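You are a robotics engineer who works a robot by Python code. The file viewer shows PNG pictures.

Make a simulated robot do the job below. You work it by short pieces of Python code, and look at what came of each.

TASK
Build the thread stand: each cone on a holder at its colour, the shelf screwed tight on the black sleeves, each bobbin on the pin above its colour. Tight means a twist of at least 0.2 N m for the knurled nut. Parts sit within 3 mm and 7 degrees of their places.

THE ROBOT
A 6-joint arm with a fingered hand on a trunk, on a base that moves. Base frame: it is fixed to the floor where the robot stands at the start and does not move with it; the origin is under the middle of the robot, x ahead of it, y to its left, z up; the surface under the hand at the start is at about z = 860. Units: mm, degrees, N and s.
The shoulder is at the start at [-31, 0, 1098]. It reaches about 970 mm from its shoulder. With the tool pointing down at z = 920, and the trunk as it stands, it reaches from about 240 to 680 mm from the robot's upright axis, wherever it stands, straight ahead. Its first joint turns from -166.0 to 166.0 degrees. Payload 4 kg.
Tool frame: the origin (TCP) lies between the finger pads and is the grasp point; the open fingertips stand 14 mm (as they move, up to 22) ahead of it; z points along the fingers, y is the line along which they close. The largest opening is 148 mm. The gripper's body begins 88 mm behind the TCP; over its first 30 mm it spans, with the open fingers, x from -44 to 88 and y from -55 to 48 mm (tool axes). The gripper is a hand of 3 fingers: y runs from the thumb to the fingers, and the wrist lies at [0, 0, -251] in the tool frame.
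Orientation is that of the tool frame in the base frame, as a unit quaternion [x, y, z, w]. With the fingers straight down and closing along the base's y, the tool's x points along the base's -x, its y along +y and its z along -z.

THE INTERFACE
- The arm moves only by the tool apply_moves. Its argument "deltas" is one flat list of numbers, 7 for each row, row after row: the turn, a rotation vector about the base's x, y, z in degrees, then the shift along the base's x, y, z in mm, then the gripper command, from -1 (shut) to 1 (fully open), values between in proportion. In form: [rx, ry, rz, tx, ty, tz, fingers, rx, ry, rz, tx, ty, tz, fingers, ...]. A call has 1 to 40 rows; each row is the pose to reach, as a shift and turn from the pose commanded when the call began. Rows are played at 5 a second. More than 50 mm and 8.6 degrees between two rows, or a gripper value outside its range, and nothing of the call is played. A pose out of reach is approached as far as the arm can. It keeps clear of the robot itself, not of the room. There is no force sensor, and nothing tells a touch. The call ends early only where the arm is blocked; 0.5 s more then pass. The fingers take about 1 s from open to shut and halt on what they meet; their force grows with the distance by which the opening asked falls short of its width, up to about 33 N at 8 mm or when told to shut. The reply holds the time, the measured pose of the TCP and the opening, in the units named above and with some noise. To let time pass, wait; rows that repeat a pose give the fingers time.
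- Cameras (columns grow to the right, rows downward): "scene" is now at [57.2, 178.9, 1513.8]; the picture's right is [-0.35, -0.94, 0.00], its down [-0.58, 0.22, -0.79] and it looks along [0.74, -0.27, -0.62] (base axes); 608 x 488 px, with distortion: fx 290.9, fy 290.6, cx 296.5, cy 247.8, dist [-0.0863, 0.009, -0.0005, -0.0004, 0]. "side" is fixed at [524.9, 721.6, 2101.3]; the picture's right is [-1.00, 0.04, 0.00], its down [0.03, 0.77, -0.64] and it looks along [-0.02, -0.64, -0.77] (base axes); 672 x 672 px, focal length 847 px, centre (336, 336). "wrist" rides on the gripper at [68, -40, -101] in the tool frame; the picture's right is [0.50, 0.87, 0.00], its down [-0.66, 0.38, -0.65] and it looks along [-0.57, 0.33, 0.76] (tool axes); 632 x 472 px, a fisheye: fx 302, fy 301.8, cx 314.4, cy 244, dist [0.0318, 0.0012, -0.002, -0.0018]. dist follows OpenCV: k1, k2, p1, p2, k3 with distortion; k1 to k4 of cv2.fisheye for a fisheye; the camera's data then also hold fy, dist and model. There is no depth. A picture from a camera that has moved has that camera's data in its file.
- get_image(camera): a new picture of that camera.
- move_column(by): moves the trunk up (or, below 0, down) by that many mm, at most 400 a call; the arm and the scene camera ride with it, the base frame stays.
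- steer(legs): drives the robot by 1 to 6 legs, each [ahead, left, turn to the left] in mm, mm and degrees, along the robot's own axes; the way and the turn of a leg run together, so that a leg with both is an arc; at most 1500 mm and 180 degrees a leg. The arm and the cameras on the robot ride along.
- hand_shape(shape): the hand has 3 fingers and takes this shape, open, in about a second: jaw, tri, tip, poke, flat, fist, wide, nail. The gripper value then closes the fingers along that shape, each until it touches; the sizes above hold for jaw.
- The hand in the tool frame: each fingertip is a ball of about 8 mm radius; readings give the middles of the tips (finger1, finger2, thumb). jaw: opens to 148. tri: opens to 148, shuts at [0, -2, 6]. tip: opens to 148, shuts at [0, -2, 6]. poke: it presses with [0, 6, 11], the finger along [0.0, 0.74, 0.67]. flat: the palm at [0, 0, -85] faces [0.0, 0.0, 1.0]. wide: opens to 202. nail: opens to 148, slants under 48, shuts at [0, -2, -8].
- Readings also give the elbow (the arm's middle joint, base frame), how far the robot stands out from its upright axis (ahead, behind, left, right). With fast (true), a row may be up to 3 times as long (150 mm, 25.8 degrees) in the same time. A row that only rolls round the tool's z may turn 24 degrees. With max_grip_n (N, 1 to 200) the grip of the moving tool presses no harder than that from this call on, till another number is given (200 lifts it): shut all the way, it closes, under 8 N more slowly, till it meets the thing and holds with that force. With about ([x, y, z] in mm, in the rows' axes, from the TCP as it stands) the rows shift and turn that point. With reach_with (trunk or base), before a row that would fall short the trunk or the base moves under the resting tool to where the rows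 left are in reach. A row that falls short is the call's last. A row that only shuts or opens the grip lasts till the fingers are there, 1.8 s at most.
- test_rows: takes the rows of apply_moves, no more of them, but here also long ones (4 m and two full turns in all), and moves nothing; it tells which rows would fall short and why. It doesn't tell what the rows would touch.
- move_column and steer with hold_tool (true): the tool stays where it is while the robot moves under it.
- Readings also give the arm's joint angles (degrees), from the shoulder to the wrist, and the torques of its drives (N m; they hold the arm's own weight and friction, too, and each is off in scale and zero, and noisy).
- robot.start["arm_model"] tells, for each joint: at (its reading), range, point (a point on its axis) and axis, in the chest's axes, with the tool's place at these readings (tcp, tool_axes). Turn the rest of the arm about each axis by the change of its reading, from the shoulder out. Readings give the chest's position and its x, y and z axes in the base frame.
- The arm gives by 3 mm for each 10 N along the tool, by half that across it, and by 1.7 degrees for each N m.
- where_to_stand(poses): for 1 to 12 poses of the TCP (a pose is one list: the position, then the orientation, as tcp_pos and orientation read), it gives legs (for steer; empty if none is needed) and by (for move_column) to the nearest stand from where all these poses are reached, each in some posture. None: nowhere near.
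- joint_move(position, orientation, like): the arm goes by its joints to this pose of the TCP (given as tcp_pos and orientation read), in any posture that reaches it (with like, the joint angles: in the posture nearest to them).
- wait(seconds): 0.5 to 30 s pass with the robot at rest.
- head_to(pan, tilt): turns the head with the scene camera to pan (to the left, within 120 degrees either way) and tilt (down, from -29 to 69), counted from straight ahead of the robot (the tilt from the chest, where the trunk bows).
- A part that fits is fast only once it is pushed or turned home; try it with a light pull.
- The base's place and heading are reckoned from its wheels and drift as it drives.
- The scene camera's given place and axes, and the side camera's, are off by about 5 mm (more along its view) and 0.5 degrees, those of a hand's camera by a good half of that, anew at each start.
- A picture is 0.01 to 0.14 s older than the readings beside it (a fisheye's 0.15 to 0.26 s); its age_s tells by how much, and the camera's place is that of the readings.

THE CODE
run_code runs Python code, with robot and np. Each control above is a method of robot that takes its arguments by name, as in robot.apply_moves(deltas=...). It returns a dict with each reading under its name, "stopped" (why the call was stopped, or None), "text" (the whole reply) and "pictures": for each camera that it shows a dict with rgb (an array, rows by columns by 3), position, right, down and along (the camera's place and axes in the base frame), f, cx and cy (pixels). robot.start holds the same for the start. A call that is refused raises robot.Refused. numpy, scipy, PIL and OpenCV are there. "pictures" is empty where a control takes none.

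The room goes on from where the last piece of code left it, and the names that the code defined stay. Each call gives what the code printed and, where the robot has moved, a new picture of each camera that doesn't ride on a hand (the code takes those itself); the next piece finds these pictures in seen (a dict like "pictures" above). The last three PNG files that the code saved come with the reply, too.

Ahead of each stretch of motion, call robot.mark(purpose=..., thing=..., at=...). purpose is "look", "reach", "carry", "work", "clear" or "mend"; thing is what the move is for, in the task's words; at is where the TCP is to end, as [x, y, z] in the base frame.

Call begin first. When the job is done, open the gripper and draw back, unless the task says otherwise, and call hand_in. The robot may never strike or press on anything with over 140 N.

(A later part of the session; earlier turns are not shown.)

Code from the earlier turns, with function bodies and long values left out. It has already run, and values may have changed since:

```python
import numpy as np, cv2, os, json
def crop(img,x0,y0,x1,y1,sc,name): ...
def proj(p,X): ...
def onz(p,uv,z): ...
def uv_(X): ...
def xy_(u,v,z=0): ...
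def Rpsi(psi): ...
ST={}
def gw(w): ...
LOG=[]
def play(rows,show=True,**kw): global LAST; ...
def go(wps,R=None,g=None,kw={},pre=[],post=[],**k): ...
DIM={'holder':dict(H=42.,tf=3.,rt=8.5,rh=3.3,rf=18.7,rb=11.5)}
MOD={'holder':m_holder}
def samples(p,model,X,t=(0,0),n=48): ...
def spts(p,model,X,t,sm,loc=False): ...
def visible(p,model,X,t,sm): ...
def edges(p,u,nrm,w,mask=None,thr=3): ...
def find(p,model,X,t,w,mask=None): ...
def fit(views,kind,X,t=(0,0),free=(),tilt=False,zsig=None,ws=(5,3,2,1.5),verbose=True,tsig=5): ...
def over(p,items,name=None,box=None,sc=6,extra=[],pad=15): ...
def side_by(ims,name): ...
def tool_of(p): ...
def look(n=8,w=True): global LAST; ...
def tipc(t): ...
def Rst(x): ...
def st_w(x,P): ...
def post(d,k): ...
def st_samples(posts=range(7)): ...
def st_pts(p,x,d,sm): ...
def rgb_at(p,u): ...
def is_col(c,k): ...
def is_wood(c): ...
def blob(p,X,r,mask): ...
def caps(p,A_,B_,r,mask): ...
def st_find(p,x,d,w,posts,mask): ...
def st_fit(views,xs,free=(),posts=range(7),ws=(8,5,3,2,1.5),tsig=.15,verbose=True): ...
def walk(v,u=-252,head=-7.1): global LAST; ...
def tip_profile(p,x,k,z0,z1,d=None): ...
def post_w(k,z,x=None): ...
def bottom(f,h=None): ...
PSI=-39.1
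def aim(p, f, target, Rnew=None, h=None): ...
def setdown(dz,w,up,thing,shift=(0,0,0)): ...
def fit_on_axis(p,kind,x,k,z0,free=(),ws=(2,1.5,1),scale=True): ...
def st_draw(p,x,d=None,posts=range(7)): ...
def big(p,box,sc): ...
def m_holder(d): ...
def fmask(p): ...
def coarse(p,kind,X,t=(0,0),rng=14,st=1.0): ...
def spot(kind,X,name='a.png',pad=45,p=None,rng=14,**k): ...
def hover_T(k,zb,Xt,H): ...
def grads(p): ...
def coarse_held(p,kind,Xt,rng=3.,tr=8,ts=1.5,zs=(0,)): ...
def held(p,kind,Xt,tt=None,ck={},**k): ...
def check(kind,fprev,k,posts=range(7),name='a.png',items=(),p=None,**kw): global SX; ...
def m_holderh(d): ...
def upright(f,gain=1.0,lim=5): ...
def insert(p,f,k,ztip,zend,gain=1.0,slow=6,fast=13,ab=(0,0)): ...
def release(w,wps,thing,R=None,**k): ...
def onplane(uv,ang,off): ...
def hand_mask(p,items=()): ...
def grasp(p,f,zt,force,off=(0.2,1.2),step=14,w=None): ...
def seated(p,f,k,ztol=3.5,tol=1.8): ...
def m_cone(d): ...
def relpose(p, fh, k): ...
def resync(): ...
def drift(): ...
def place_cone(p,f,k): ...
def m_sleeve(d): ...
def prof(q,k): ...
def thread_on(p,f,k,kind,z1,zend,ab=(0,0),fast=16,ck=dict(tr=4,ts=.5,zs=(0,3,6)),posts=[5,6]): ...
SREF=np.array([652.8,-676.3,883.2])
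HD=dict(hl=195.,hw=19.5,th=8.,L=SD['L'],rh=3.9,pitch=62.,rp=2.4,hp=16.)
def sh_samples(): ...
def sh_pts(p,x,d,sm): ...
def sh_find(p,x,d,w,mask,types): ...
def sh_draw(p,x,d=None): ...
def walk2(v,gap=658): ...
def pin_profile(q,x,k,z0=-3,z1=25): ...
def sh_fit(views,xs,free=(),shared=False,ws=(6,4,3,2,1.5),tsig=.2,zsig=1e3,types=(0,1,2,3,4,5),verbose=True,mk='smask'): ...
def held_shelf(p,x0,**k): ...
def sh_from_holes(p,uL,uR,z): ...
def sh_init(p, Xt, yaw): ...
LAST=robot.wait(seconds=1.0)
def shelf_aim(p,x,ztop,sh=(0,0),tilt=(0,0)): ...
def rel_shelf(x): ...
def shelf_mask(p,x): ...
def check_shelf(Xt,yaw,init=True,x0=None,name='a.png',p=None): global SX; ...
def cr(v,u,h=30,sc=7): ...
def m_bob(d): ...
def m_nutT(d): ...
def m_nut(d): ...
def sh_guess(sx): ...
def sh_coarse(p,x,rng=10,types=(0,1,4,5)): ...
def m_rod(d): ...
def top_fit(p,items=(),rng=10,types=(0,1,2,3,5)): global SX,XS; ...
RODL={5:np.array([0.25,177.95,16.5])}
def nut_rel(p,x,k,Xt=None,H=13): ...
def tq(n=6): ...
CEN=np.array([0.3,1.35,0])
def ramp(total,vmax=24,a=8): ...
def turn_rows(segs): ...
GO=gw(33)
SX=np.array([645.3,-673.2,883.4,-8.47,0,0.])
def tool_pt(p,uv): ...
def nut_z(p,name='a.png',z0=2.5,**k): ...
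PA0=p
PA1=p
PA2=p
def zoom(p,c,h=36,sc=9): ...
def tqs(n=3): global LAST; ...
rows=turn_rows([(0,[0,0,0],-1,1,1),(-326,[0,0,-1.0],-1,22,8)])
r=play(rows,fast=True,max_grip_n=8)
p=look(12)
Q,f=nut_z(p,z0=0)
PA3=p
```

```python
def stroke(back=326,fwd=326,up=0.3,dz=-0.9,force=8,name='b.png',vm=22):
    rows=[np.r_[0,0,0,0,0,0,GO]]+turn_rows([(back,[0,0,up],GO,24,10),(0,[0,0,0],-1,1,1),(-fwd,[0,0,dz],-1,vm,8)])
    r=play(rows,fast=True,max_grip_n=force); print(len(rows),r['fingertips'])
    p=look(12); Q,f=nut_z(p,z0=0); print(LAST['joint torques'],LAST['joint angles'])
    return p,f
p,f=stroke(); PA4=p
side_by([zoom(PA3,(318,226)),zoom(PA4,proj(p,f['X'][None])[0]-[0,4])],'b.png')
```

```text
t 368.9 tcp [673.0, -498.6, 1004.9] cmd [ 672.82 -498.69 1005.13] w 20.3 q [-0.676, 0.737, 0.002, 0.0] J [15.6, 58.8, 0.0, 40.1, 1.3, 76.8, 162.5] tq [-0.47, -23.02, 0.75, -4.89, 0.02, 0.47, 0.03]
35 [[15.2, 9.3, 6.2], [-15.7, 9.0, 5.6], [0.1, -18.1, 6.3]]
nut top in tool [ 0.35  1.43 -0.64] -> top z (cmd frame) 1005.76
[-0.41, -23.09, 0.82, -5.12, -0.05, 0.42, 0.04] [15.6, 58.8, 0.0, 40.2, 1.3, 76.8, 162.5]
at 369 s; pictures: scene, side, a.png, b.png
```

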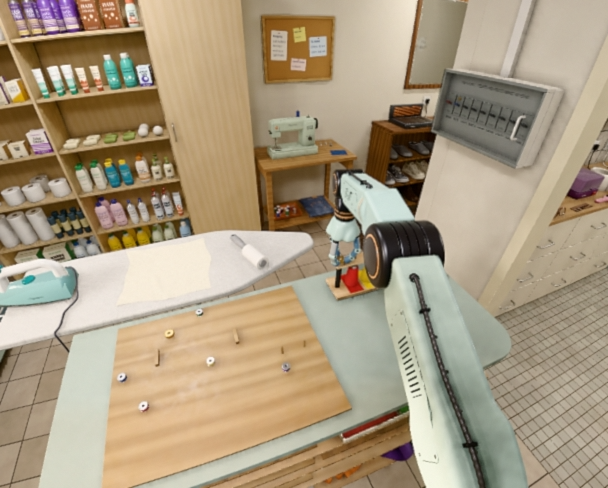

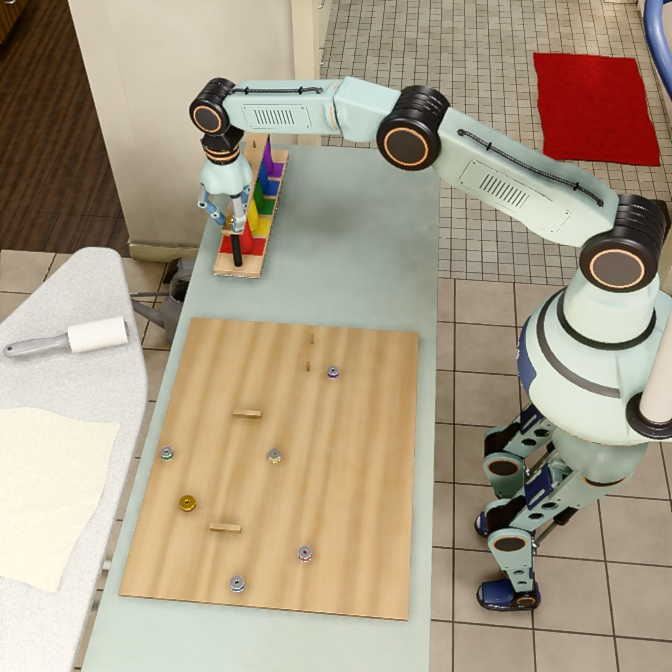

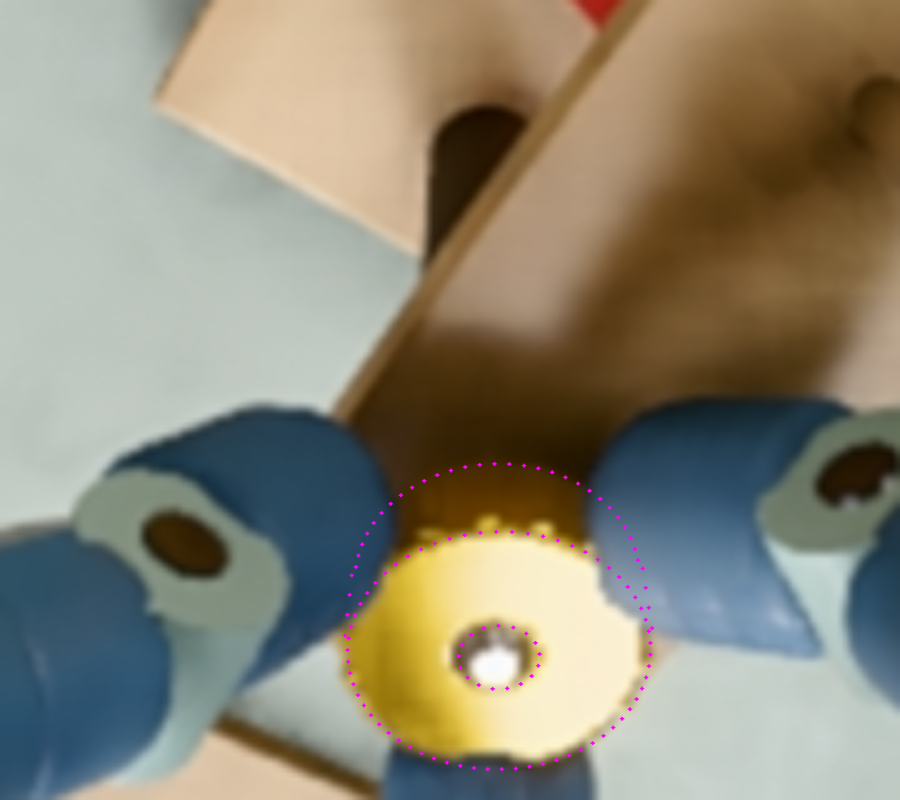

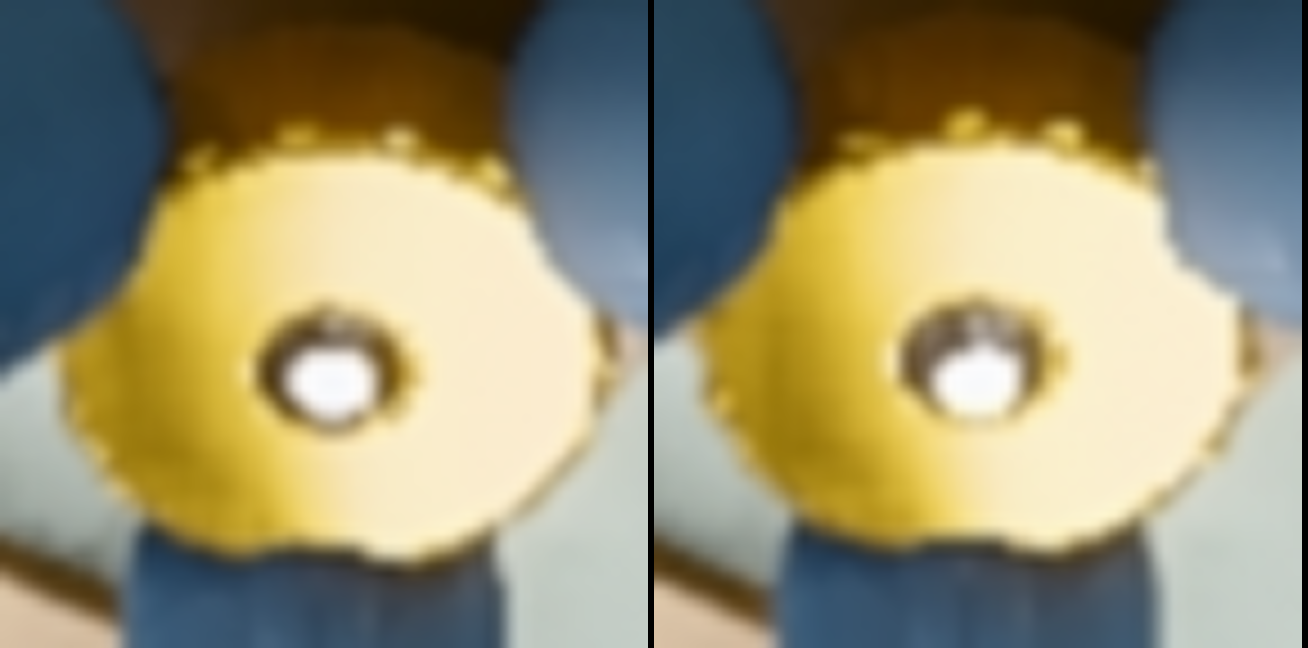

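```python
def tq(n=4):
    global LAST
    L=[]
    for i in range(n): LAST=robot.wait(seconds=0.5); L.append(LAST['joint torques'])
    L=np.array(L); print('torques',L.mean(0).round(3),'J7 samples',L[:,6]); return L.mean(0)
tq(4)
H7=np.array([(l['joint angles'][6],l['joint torques'][6]) for l in LOG if 'joint torques' in l]); print(len(H7),H7[:,1].mean(),H7[:,1].std())
print(LAST['fingertips'])
```

```text
torques [ -0.43 -23.02   0.91  -5.04   0.     0.35   0.02] J7 samples [ 0.02  0.03  0.04 -0.02]
97 0.012886597938144333 0.030929209591448476
[[15.2, 9.3, 6.2], [-15.7, 9.0, 5.6], [0.3, -18.3, 5.8]]
at 371 s; pictures: scene, side
```

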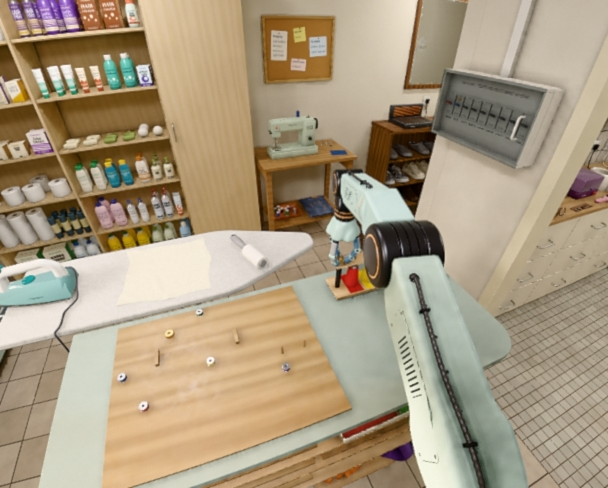

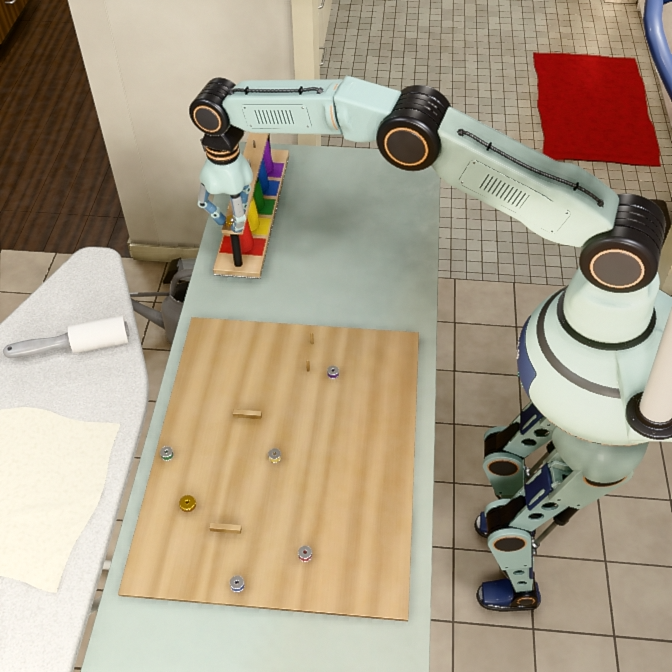

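```python
p,f=stroke(up=0.2,dz=-0.8); PA5=p
side_by([zoom(PA4,(318,226)),zoom(PA5,proj(p,f['X'][None])[0]-[0,4])],'b.png')
```

```text
t 379.9 tcp [673.4, -499.1, 1005.3] cmd [ 672.82 -498.69 1004.53] w 21.2 q [-0.676, 0.737, 0.0, 0.001] J [15.6, 58.7, 0.0, 40.3, 1.3, 76.5, 162.4] tq [-2.39, -21.7, 0.9, -4.23, 0.52, 0.58, 0.27]
35 [[16.7, 3.9, 5.1], [-16.3, 11.3, 5.1], [-0.1, -16.6, 4.6]]
nut top in tool [-0.14  0.61 -0.68] -> top z (cmd frame) 1005.2
[-1.97, -21.86, 1.07, -4.43, 0.59, 0.54, 0.25] [15.6, 58.7, 0.0, 40.3, 1.3, 76.5, 162.4]
at 380 s; pictures: scene, side, a.png, b.png
```

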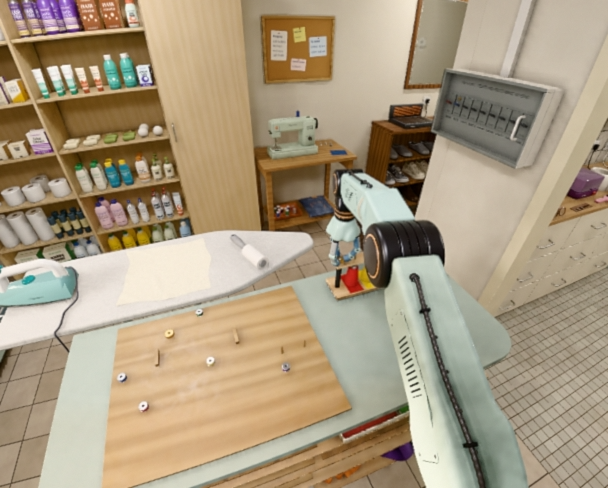

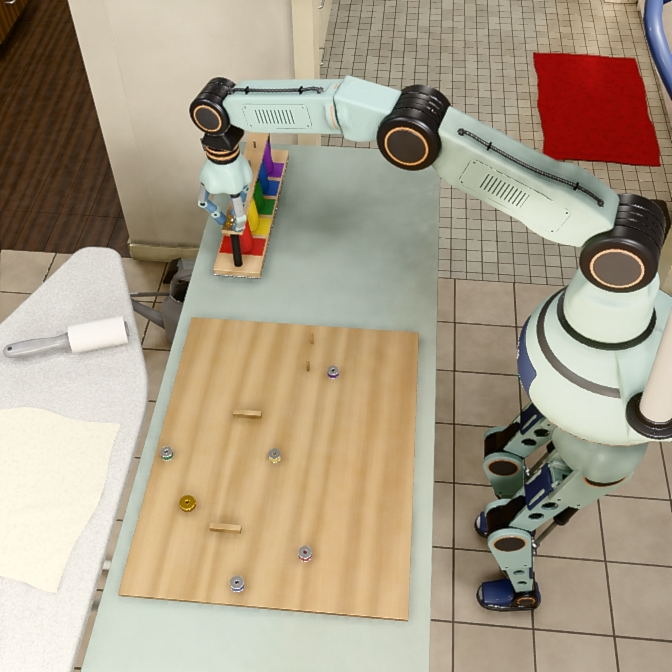

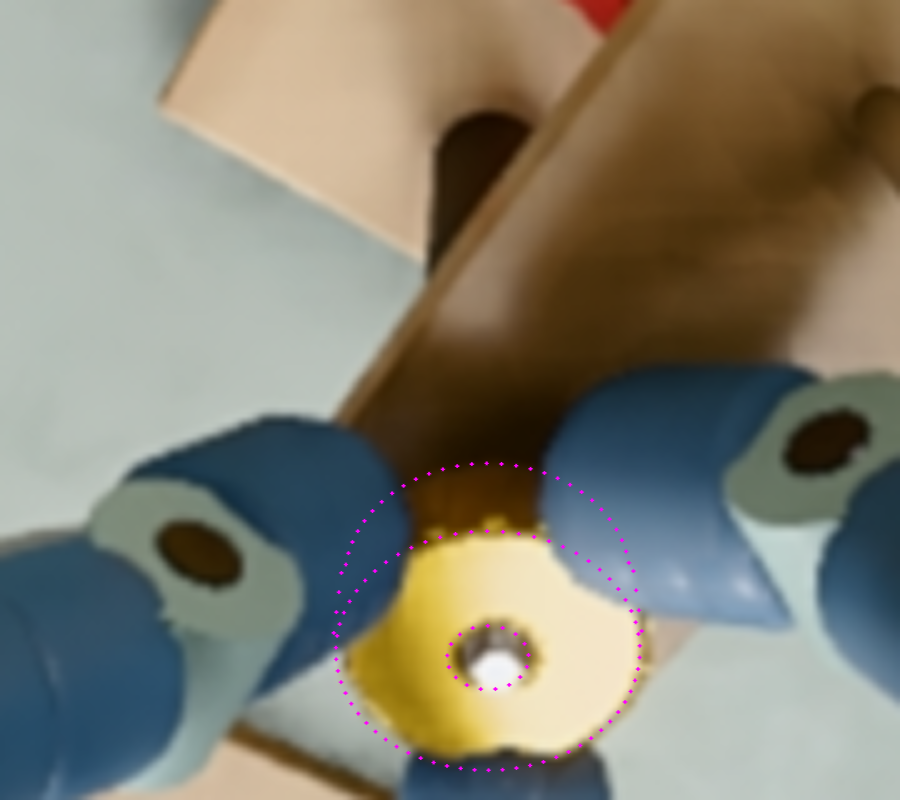

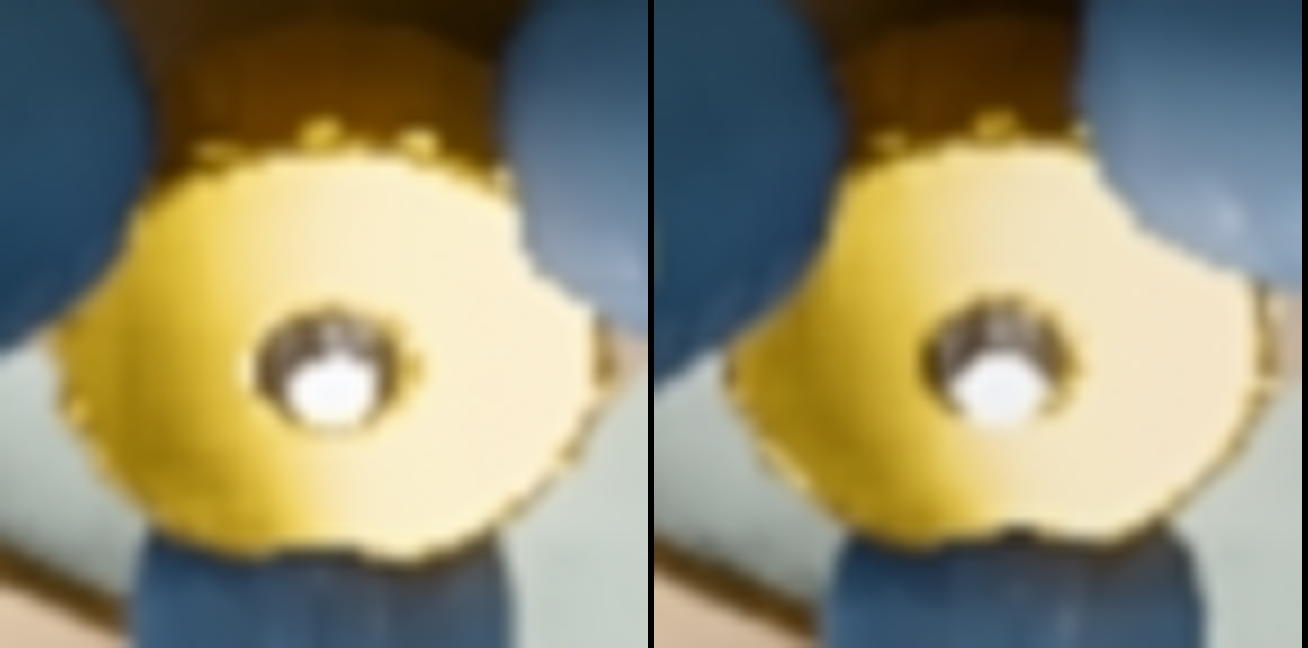

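```python
rows=[np.r_[0,0,0,0,0,0,GO]]+turn_rows([(300,[0,0,0.4],GO,24,10),(0,[0,0,0],-1,1,1),(-64,[0,0,0],-1,10,5)])
r=play(rows,fast=True,max_grip_n=14); print(len(rows),r['fingertips'])
t=tq(2)
p=look(12,w=False); Q,f=nut_z(p,z0=0); PA6=p
x,E=top_fit(p,[f],rng=3); over(p,[f],'b.png',box=(0,40,632,300),sc=2,extra=E)
```

```text
t 386.6 tcp [670.1, -496.3, 1004.0] cmd [ 670.83 -500.1  1004.93] w 22.2 q [0.33, 0.944, 0.002, 0.002] J [15.7, 57.7, 0.0, 42.3, 1.5, 75.5, -74.1] tq [5.27, -22.41, 1.16, -6.0, -1.21, -0.95, 0.35]
24 [[13.3, 6.8, 3.6], [-10.7, 15.4, 5.4], [0.8, -17.0, 4.8]]
torques [  5.95 -22.39   0.92  -5.88  -1.29  -0.91   0.31] J7 samples [0.32 0.3 ]
nut top in tool [-0.46  0.06 -2.3 ] -> top z (cmd frame) 1007.23
shelf [[ 646.53 -673.06  991.59   -8.49   -0.18    0.27]] {} n 136 med 0.16 sd [0.08 0.15 0.17 0.06 0.12 0.19]
stand [[ 646.99 -673.36  884.38   -8.4    -0.03    0.01]] {} n 124 med 0.08 sd [0.05 0.12 0.24 0.03 0.09 0.19]
hole L rel rod [-0.3   0.14 99.2 ] hole R rel rod [ -0.8    0.14 100.4 ] roll 0.23
at 388 s; pictures: scene, side, a.png, b.png
```

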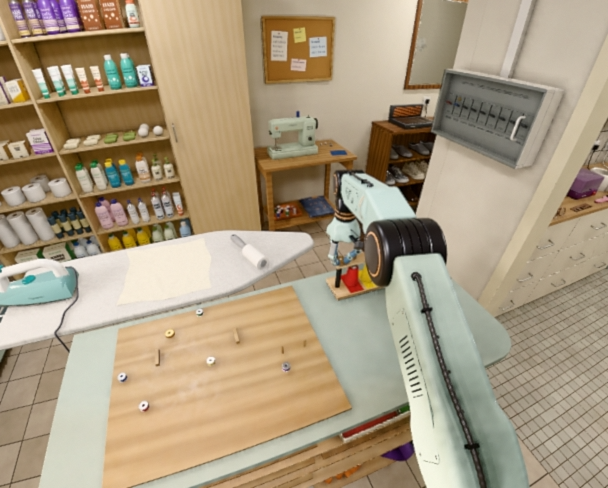

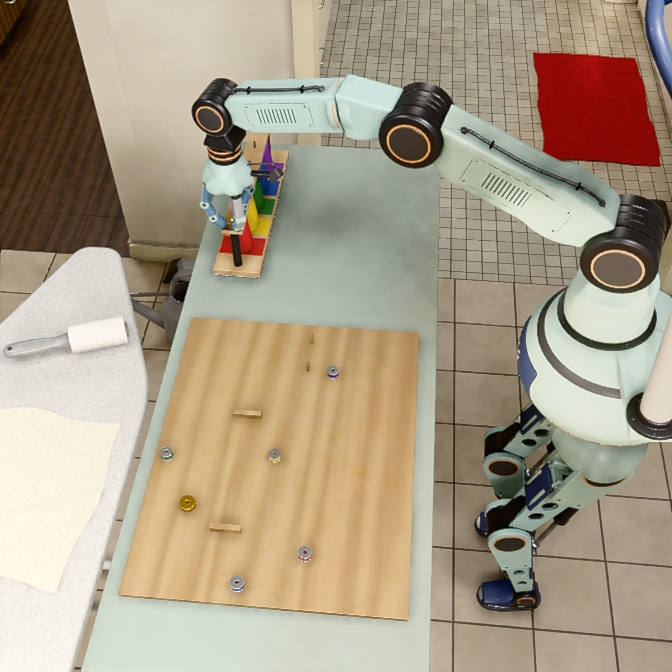

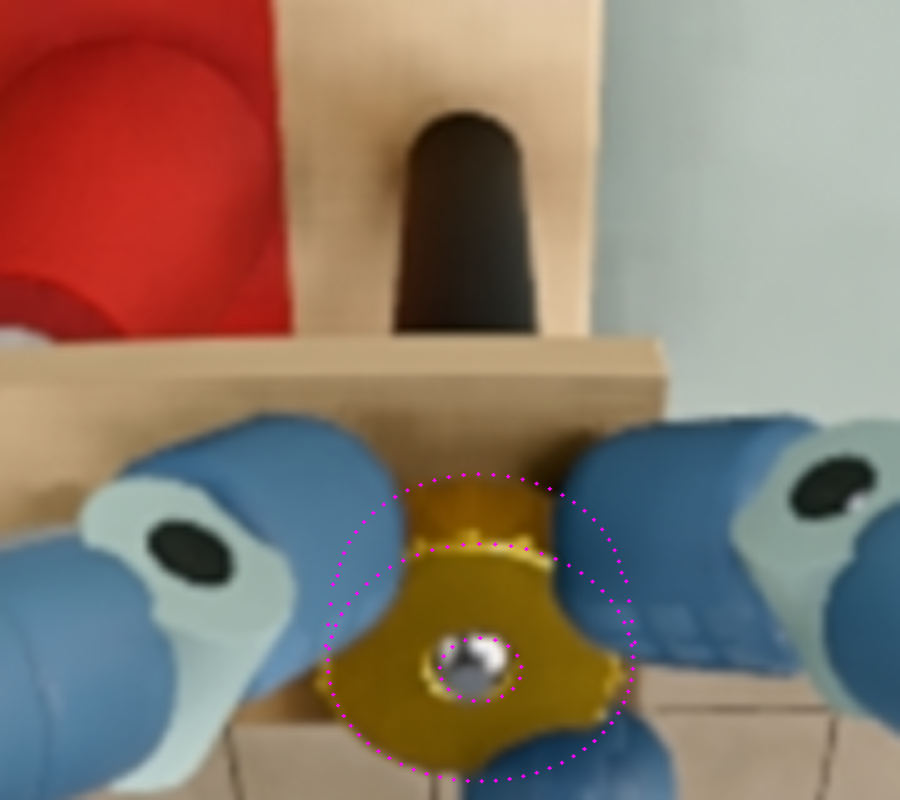

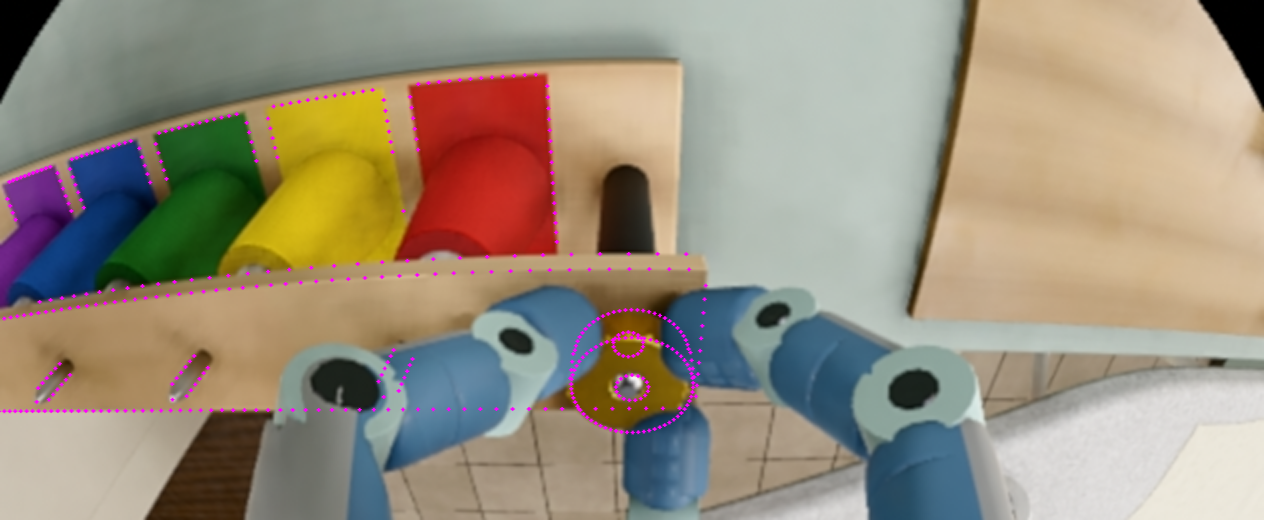

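```python
SHREL=x.copy(); SXREL=SX.copy()
r=release(36,[ST['p']+[0,0,25],ST['p']+[3,30,42]],'knurled nut',R=Rpsi(PSI),step=22,acc=8,rad=15,rspan=(.4,1))
p=look(); PA7=p; crop(p['rgb'],160,60,420,260,5,'b.png')
Xn=np.r_[736.8,41.4,884.]
robot.mark(purpose='reach',thing='knurled nut',at=[float(Xn[0]),float(Xn[1]),885.])
r=walk2(-135,gap=656)
b=np.array(LAST['robot x, y, heading']); print(np.linalg.norm(Xn[:2]-b[:2]), drift())
T=np.r_[Xn[:2]-[1,0],918.]
r=go([T+[-10,-30,60],T],Rpsi(PSI),g=gw(42),step=42,acc=12,rad=45)
p,f=spot('nutv',Xn,zsig=.01,ws=(2,1.5))
```

```text
t 390.9 tcp [673.3, -468.3, 1046.3] cmd [ 673.83 -470.1  1046.93] w 36.9 q [0.332, 0.943, 0.001, 0.002] J [13.4, 54.1, 0.0, 42.5, 1.2, 78.7, -71.5] tq [-0.45, -21.14, 1.04, -4.56, -0.1, 0.09, 0.01]
leg [1.9, 140.7, -0.3] t 393.7 base [ 55.7 -89.1  -6.9] [-261.18 -122.32] stopped None
tcp [691.0, -329.4, 1046.4] cmd [ 690.72 -321.01 1046.93]
693.489336615928 [-5.81  2.94  0.  ]
t 396.9 tcp [734.7, 42.2, 916.6] cmd [735.8  41.4 918. ] w 42.8 q [0.335, 0.942, -0.001, 0.001] J [-18.3, 65.9, 0.0, 40.5, -1.7, 69.3, -39.0] tq [-1.2, -22.42, 0.95, -4.49, -0.03, 0.07, -0.01]
nutv X [735.42  43.47 884.  ] t [-0. -0.] {} n 117 med 0.54 sd [0.04 0.04 0.01 0.   0.  ]
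 rel tool [ -0.38  -0.31 -34.49]
at 397 s; pictures: scene, side, b.png, a.png
```

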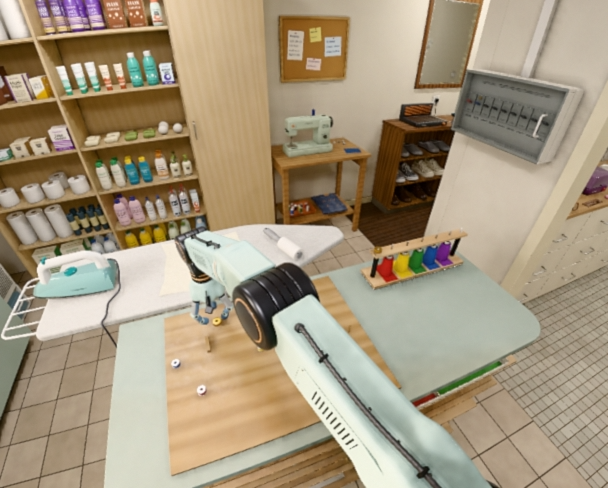

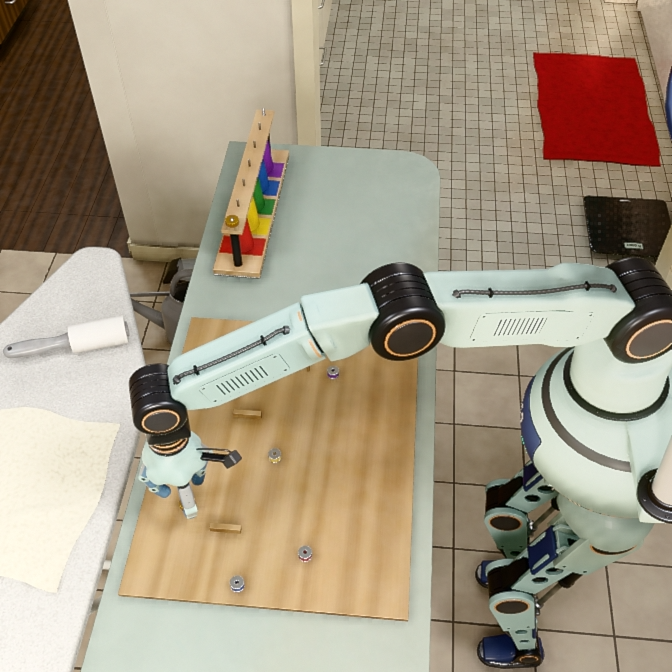

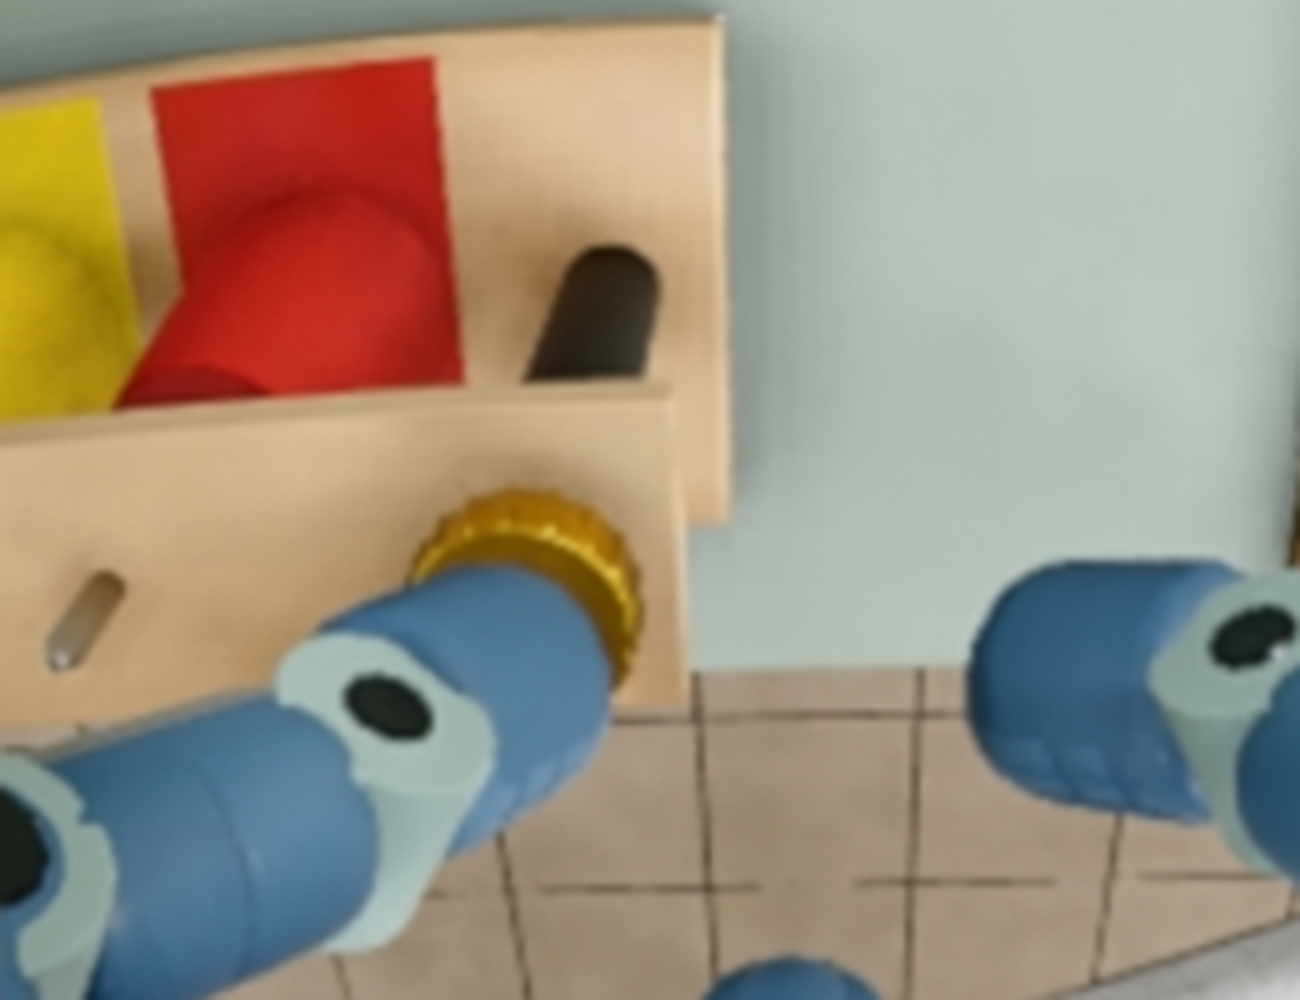

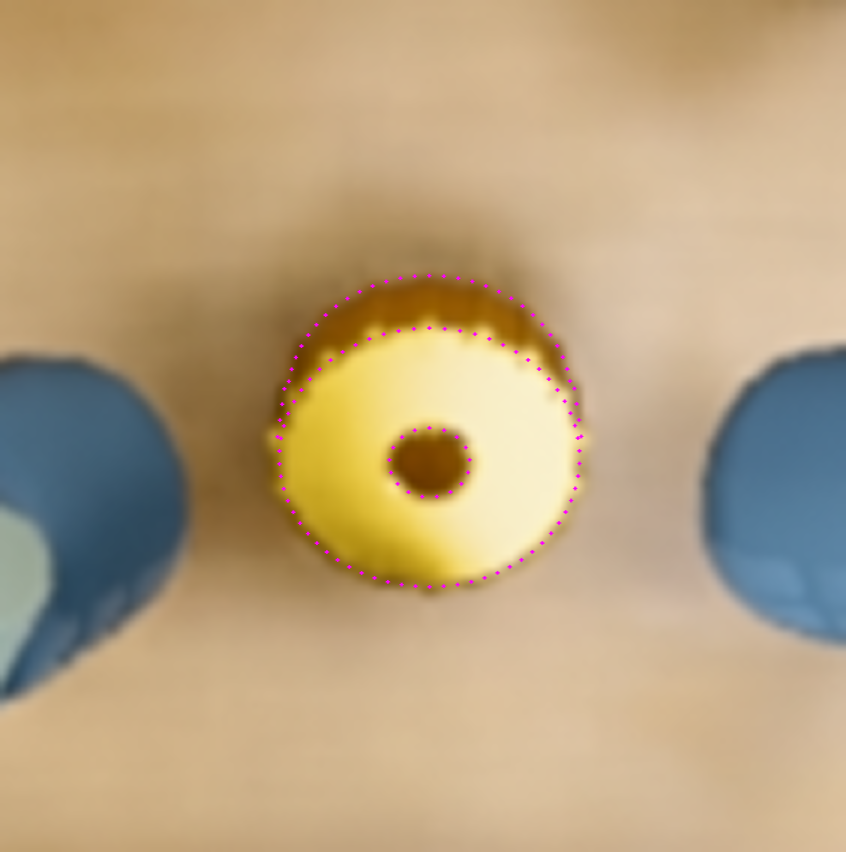

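```python
r=grasp(p,f,2.3,12,step=10)
def carry_to(tgt,VS,gap,thing,lift=60,wmin=10,end=None):
    # lift, swing the hand to where the step will bring it over tgt, then step
    robot.mark(purpose='carry',thing=thing,at=[float(a) for a in (tgt if end is None else end)])
    P0=ST['p'].copy()
    if VS is None: T=np.array(tgt)
    else:
        du,dv=uv_(SX[:3])-uv_(SREF); b=np.array(LAST['robot x, y, heading']); bu,bv=uv_(b)
        tu,tv=uv_(tgt); T=np.array(xy_(tu+(bu-(uv_(SREF)[0]-gap+du)),tv+(bv-(VS+dv)),tgt[2])); print(T,np.linalg.norm(T[:2]-b[:2]))
    d=T-P0; L=np.linalg.norm(d[:2]); W=[P0+[0,0,lift]]
    if L>170 and VS is None: W.append(T-np.r_[d[:2]/L*110,0]+[0,0,4])
    r=go(W+[T],Rpsi(PSI),step=42,acc=10,rad=45)
    if r is None or LAST['width']<wmin: print('PROBLEM'); return None
    if VS is not None: r=walk2(VS,gap=gap)
    return r
if 18<LAST['width']<26:
    r=carry_to(post_w(6,124+30+13+3),-625,659,'knurled nut',wmin=18,end=post_w(6,124+13))
    p=look(); crop(p['rgb'],160,40,480,290,4,'b.png'); print(LAST['width'])
```

```text
t 400.1 tcp [735.1, 40.3, 885.1] cmd [734.82  40.04 885.81] w 22.9 q [0.335, 0.942, -0.001, 0.001] J [-18.0, 68.3, 0.0, 40.8, -1.7, 66.5, -39.2] tq [-1.91, -22.51, 0.91, -4.78, -0.1, 0.08, 0.01]
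 tips [[16.2, 9.2, 5.2], [-15.2, 7.4, 6.2], [-0.2, -17.8, 5.4]] (array([ 0.98, -0.03]), np.float64(17.804345531997228), np.float64(5.6000000000000005))
[ 682.94 -352.28 1054.47] 680.2960426668267
t 403.7 tcp [684.0, -352.7, 1055.3] cmd [ 682.94 -352.28 1054.47] w 22.6 q [0.335, 0.942, -0.001, 0.001] J [15.4, 54.4, 0.0, 40.6, 1.2, 80.4, -73.4] tq [0.05, -21.33, 1.07, -4.99, -0.16, 0.14, 0.02]
leg [-0.9, -500.7, -0.2] t 408.5 base [  -7.7 -594.9   -6.8] [-261.58 -632.08] stopped None
tcp [627.4, -849.8, 1054.0] cmd [ 620.   -857.19 1054.47]
21.8
at 409 s; pictures: scene, side, b.png
```

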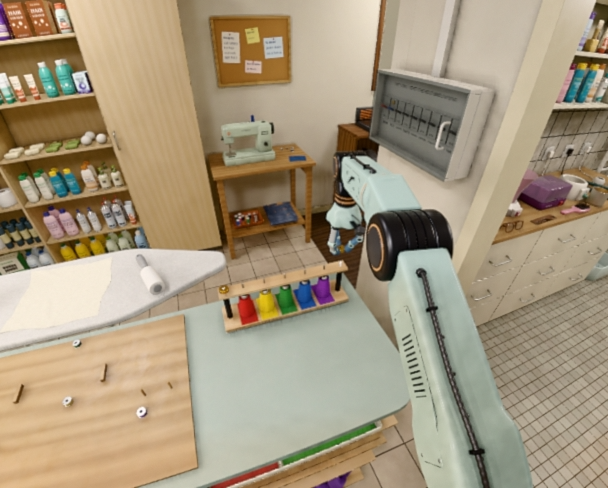

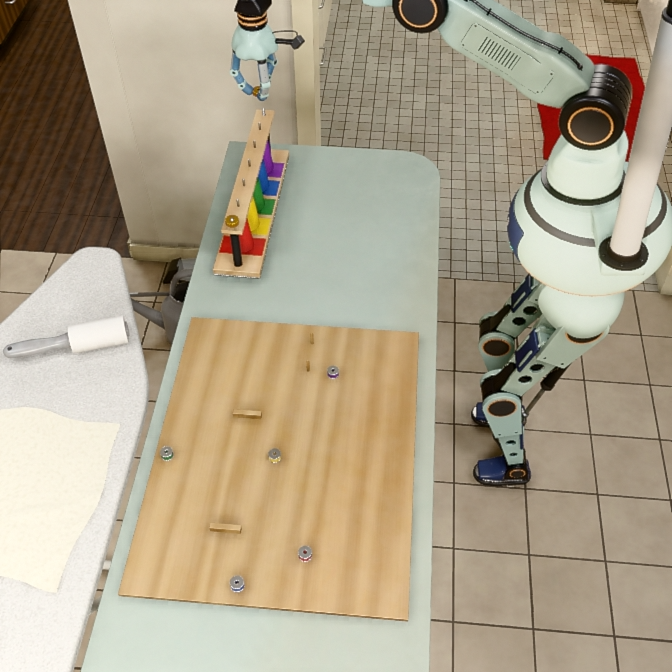

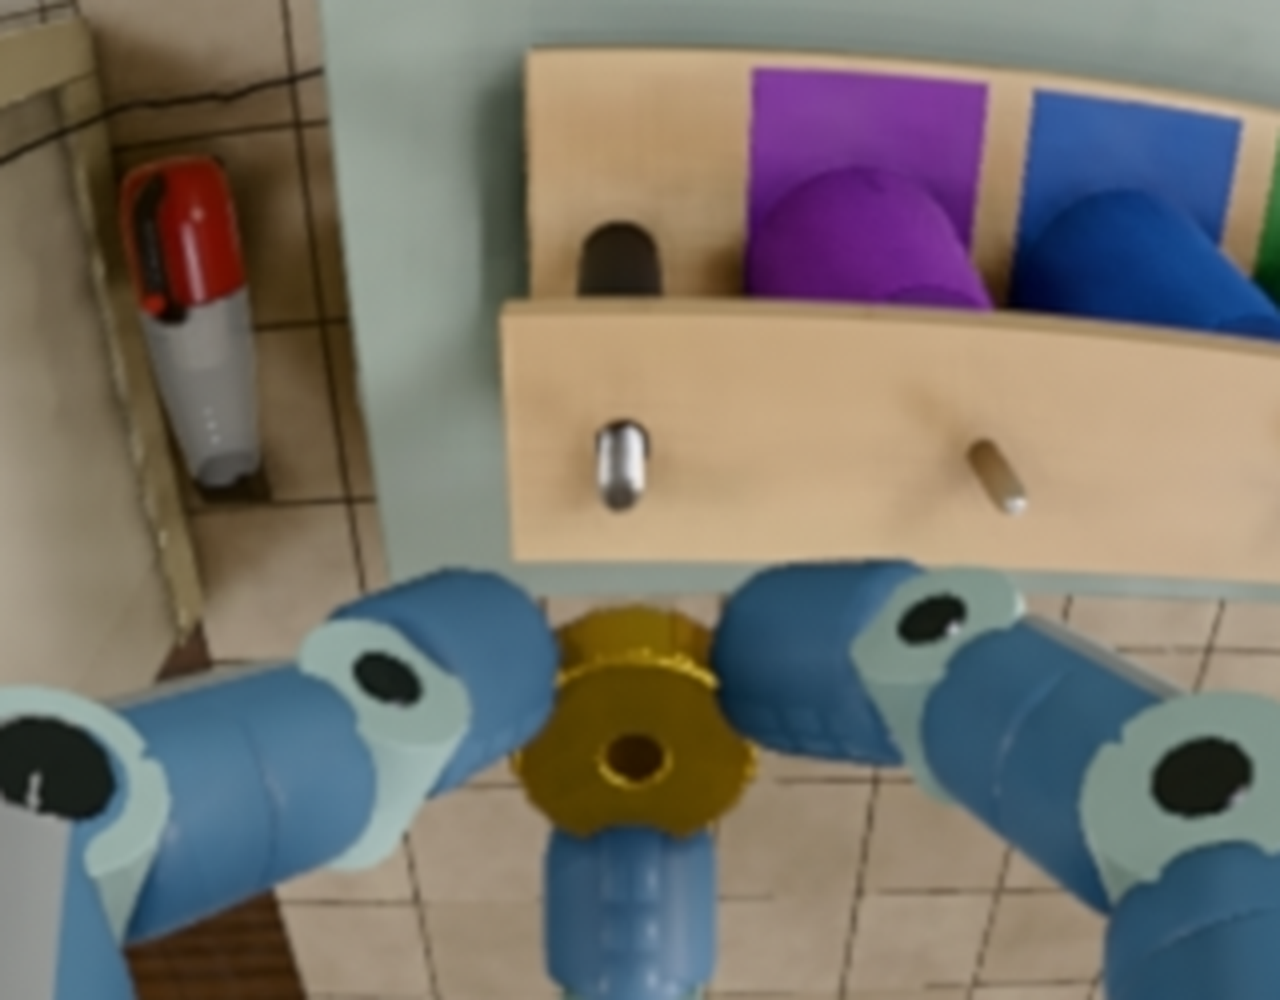

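```python
tp=np.mean([LOG[-2]['fingertips'],LOG[-1]['fingertips'],r['fingertips'],p['tips']],0); print(tp,tipc(tp))
f=held(p,'nutv',[0.3,0.8,1.2],ck=dict(tr=4,ts=1,zs=(-2,0,2)),zsig=1.5)
def on_ray(p,Xt,cen):
    c=p['Rt'].inv().apply(np.array(p['position'])-p['T']); d=Xt-c
    return c+((np.array(cen[:2])-c[:2])@d[:2])/(d[:2]@d[:2])*d
NX=on_ray(p,f['Xt'],tipc(tp)[0]); print('NX',NX)
x,E=top_fit(p,[f])
R0=st_w(x,[0,-HD['L'],16.5])[0]
fr=fit([p],'rod',R0,zsig=.5,ws=(3,2,1.5),free=('r',)); RODL[6]=Rst(x).T@(fr['X']-x[:3]); print('rod in shelf frame',RODL[6],'rod in stand',Rst(SX).T@(fr['X']-SX[:3]))
e=nut_rel(p,x,6,NX,14)
over(p,[f,fr],'a.png',box=(220,100,400,260),sc=6,extra=E); over(p,[f,fr],'b.png',box=(0,40,632,300),sc=2,extra=E)
```

```text
[[ 16.2    9.2    5.2 ]
 [-14.9    8.15   5.9 ]
 [ -0.3  -17.3    4.8 ]] (array([0.93, 0.32]), np.float64(17.66266547000327), np.float64(5.300000000000001))
nutv X [ 630.14 -848.51 1053.5 ] t [0.02 3.05] {} n 65 med 0.26 sd [0.19 0.07 0.28 0.55 0.35]
 in tool [-0.73  1.44  1.56] axis at tips [-0.55  1.31] tips [0.88 0.68] 17.5 score 2.8
NX [ 0.99  0.41 -1.  ]
shelf [[ 647.   -672.04  990.27   -8.48    0.23    0.41]] {} n 204 med 0.14 sd [0.06 0.05 0.19 0.03 0.08 0.2 ]
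stand [[ 647.07 -672.96  882.93   -8.48   -0.03    0.01]] {} n 106 med 0.07 sd [0.09 0.16 0.33 0.05 0.13 0.19]
hole L rel rod [ -0.28   0.87 100.54] hole R rel rod [-0.27  0.87 99.34] roll 0.44
rod X [ 621.06 -848.55 1006.25] t [ 0. -0.] {'r': 3.11} n 18 med 0.09 sd [0.28 0.07 0.5  0.   0.  ]
rod in shelf frame [   0.24 -178.36   16.49] rod in stand [   0.15 -177.57  123.23]
nut bottom rel rod tip (a,b,z) [ 7.    1.31 35.8 ]
at 409 s; pictures: a.png, b.png
```

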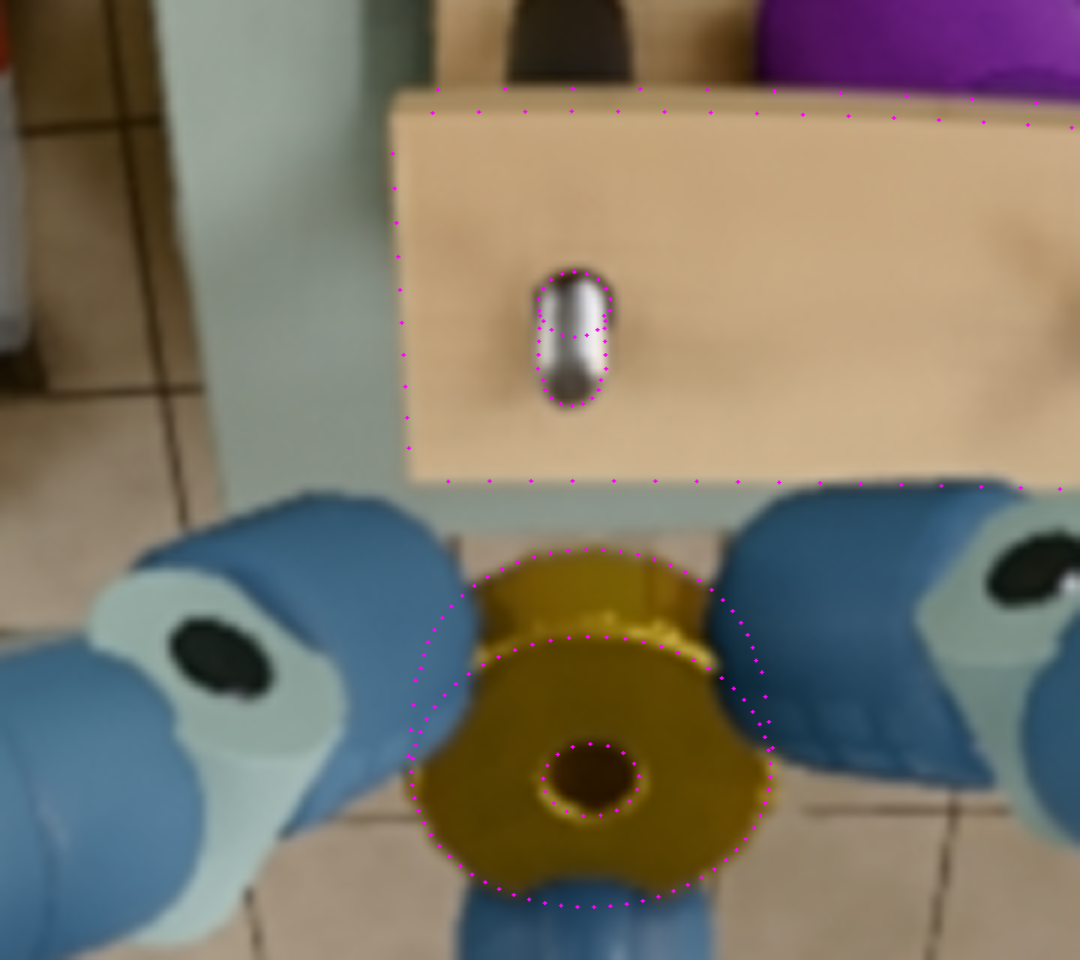

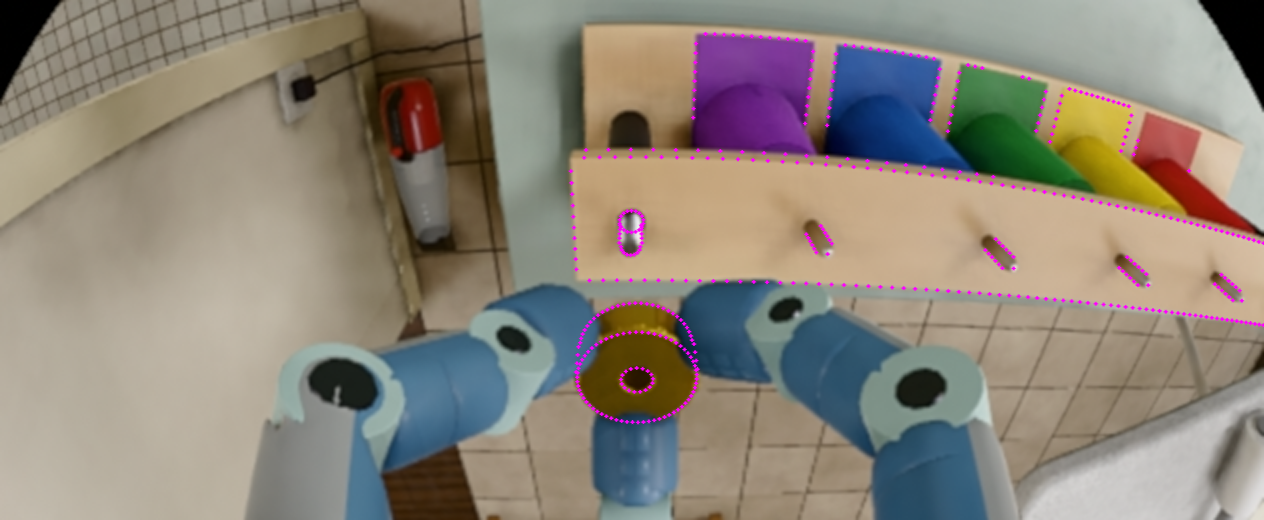

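```python
NX=np.array([-0.28,1.17,0.9]); e=nut_rel(p,x,6,NX,13.5)
T=ST['p']-e+[0,0,3]
r=go([T+[0,0,12],T],Rpsi(PSI),step=10,acc=5,rad=6)
p=look(); f=held(p,'nutv',NX,ck=dict(tr=4,ts=1,zs=(-2,0,2)),zsig=1.5); print(on_ray(p,f['Xt'],NX))
x,E=top_fit(p,[f],rng=3); e=nut_rel(p,x,6,NX,13.5); print(LAST['joint torques'],p['Rt'].apply([0,0,1]))
over(p,[f],'a.png',box=(220,100,400,260),sc=6,extra=E)
```

```text
nut bottom rel rod tip (a,b,z) [ 8.48  1.33 34.4 ]
t 410.6 tcp [618.9, -849.9, 1023.5] cmd [ 618.81 -849.88 1022.6 ] w 21.8 q [0.334, 0.943, -0.001, 0.001] J [15.5, 53.2, 0.0, 48.4, 1.2, 73.8, -73.2] tq [0.02, -21.39, 0.96, -4.98, -0.1, 0.11, -0.01]
nutv X [ 622.38 -847.44 1022.05] t [0.33 3.06] {} n 65 med 0.29 sd [0.22 0.06 0.31 0.57 0.39]
 in tool [-0.95  1.42  1.91] axis at tips [-0.78  1.3 ] tips [0.88 0.68] 17.5 score 2.56
[-0.35  1.05  1.01]
shelf [[ 647.32 -670.43  991.33   -8.46    0.13    0.29]] {} n 146 med 0.13 sd [0.1  0.09 0.17 0.06 0.13 0.18]
stand [[ 647.47 -671.04  883.95   -8.46    0.01    0.  ]] {} n 109 med 0.12 sd [0.09 0.16 0.3  0.05 0.12 0.19]
hole L rel rod [ -0.27   0.61 100.21] hole R rel rod [-0.29  0.61 99.73] roll 0.3
nut bottom rel rod tip (a,b,z) [ 0.37 -0.23  2.02]
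[0.13, -21.46, 0.69, -4.84, -0.08, 0.1, -0.01] [ 0. -0. -1.]
at 411 s; pictures: scene, side, a.png
```

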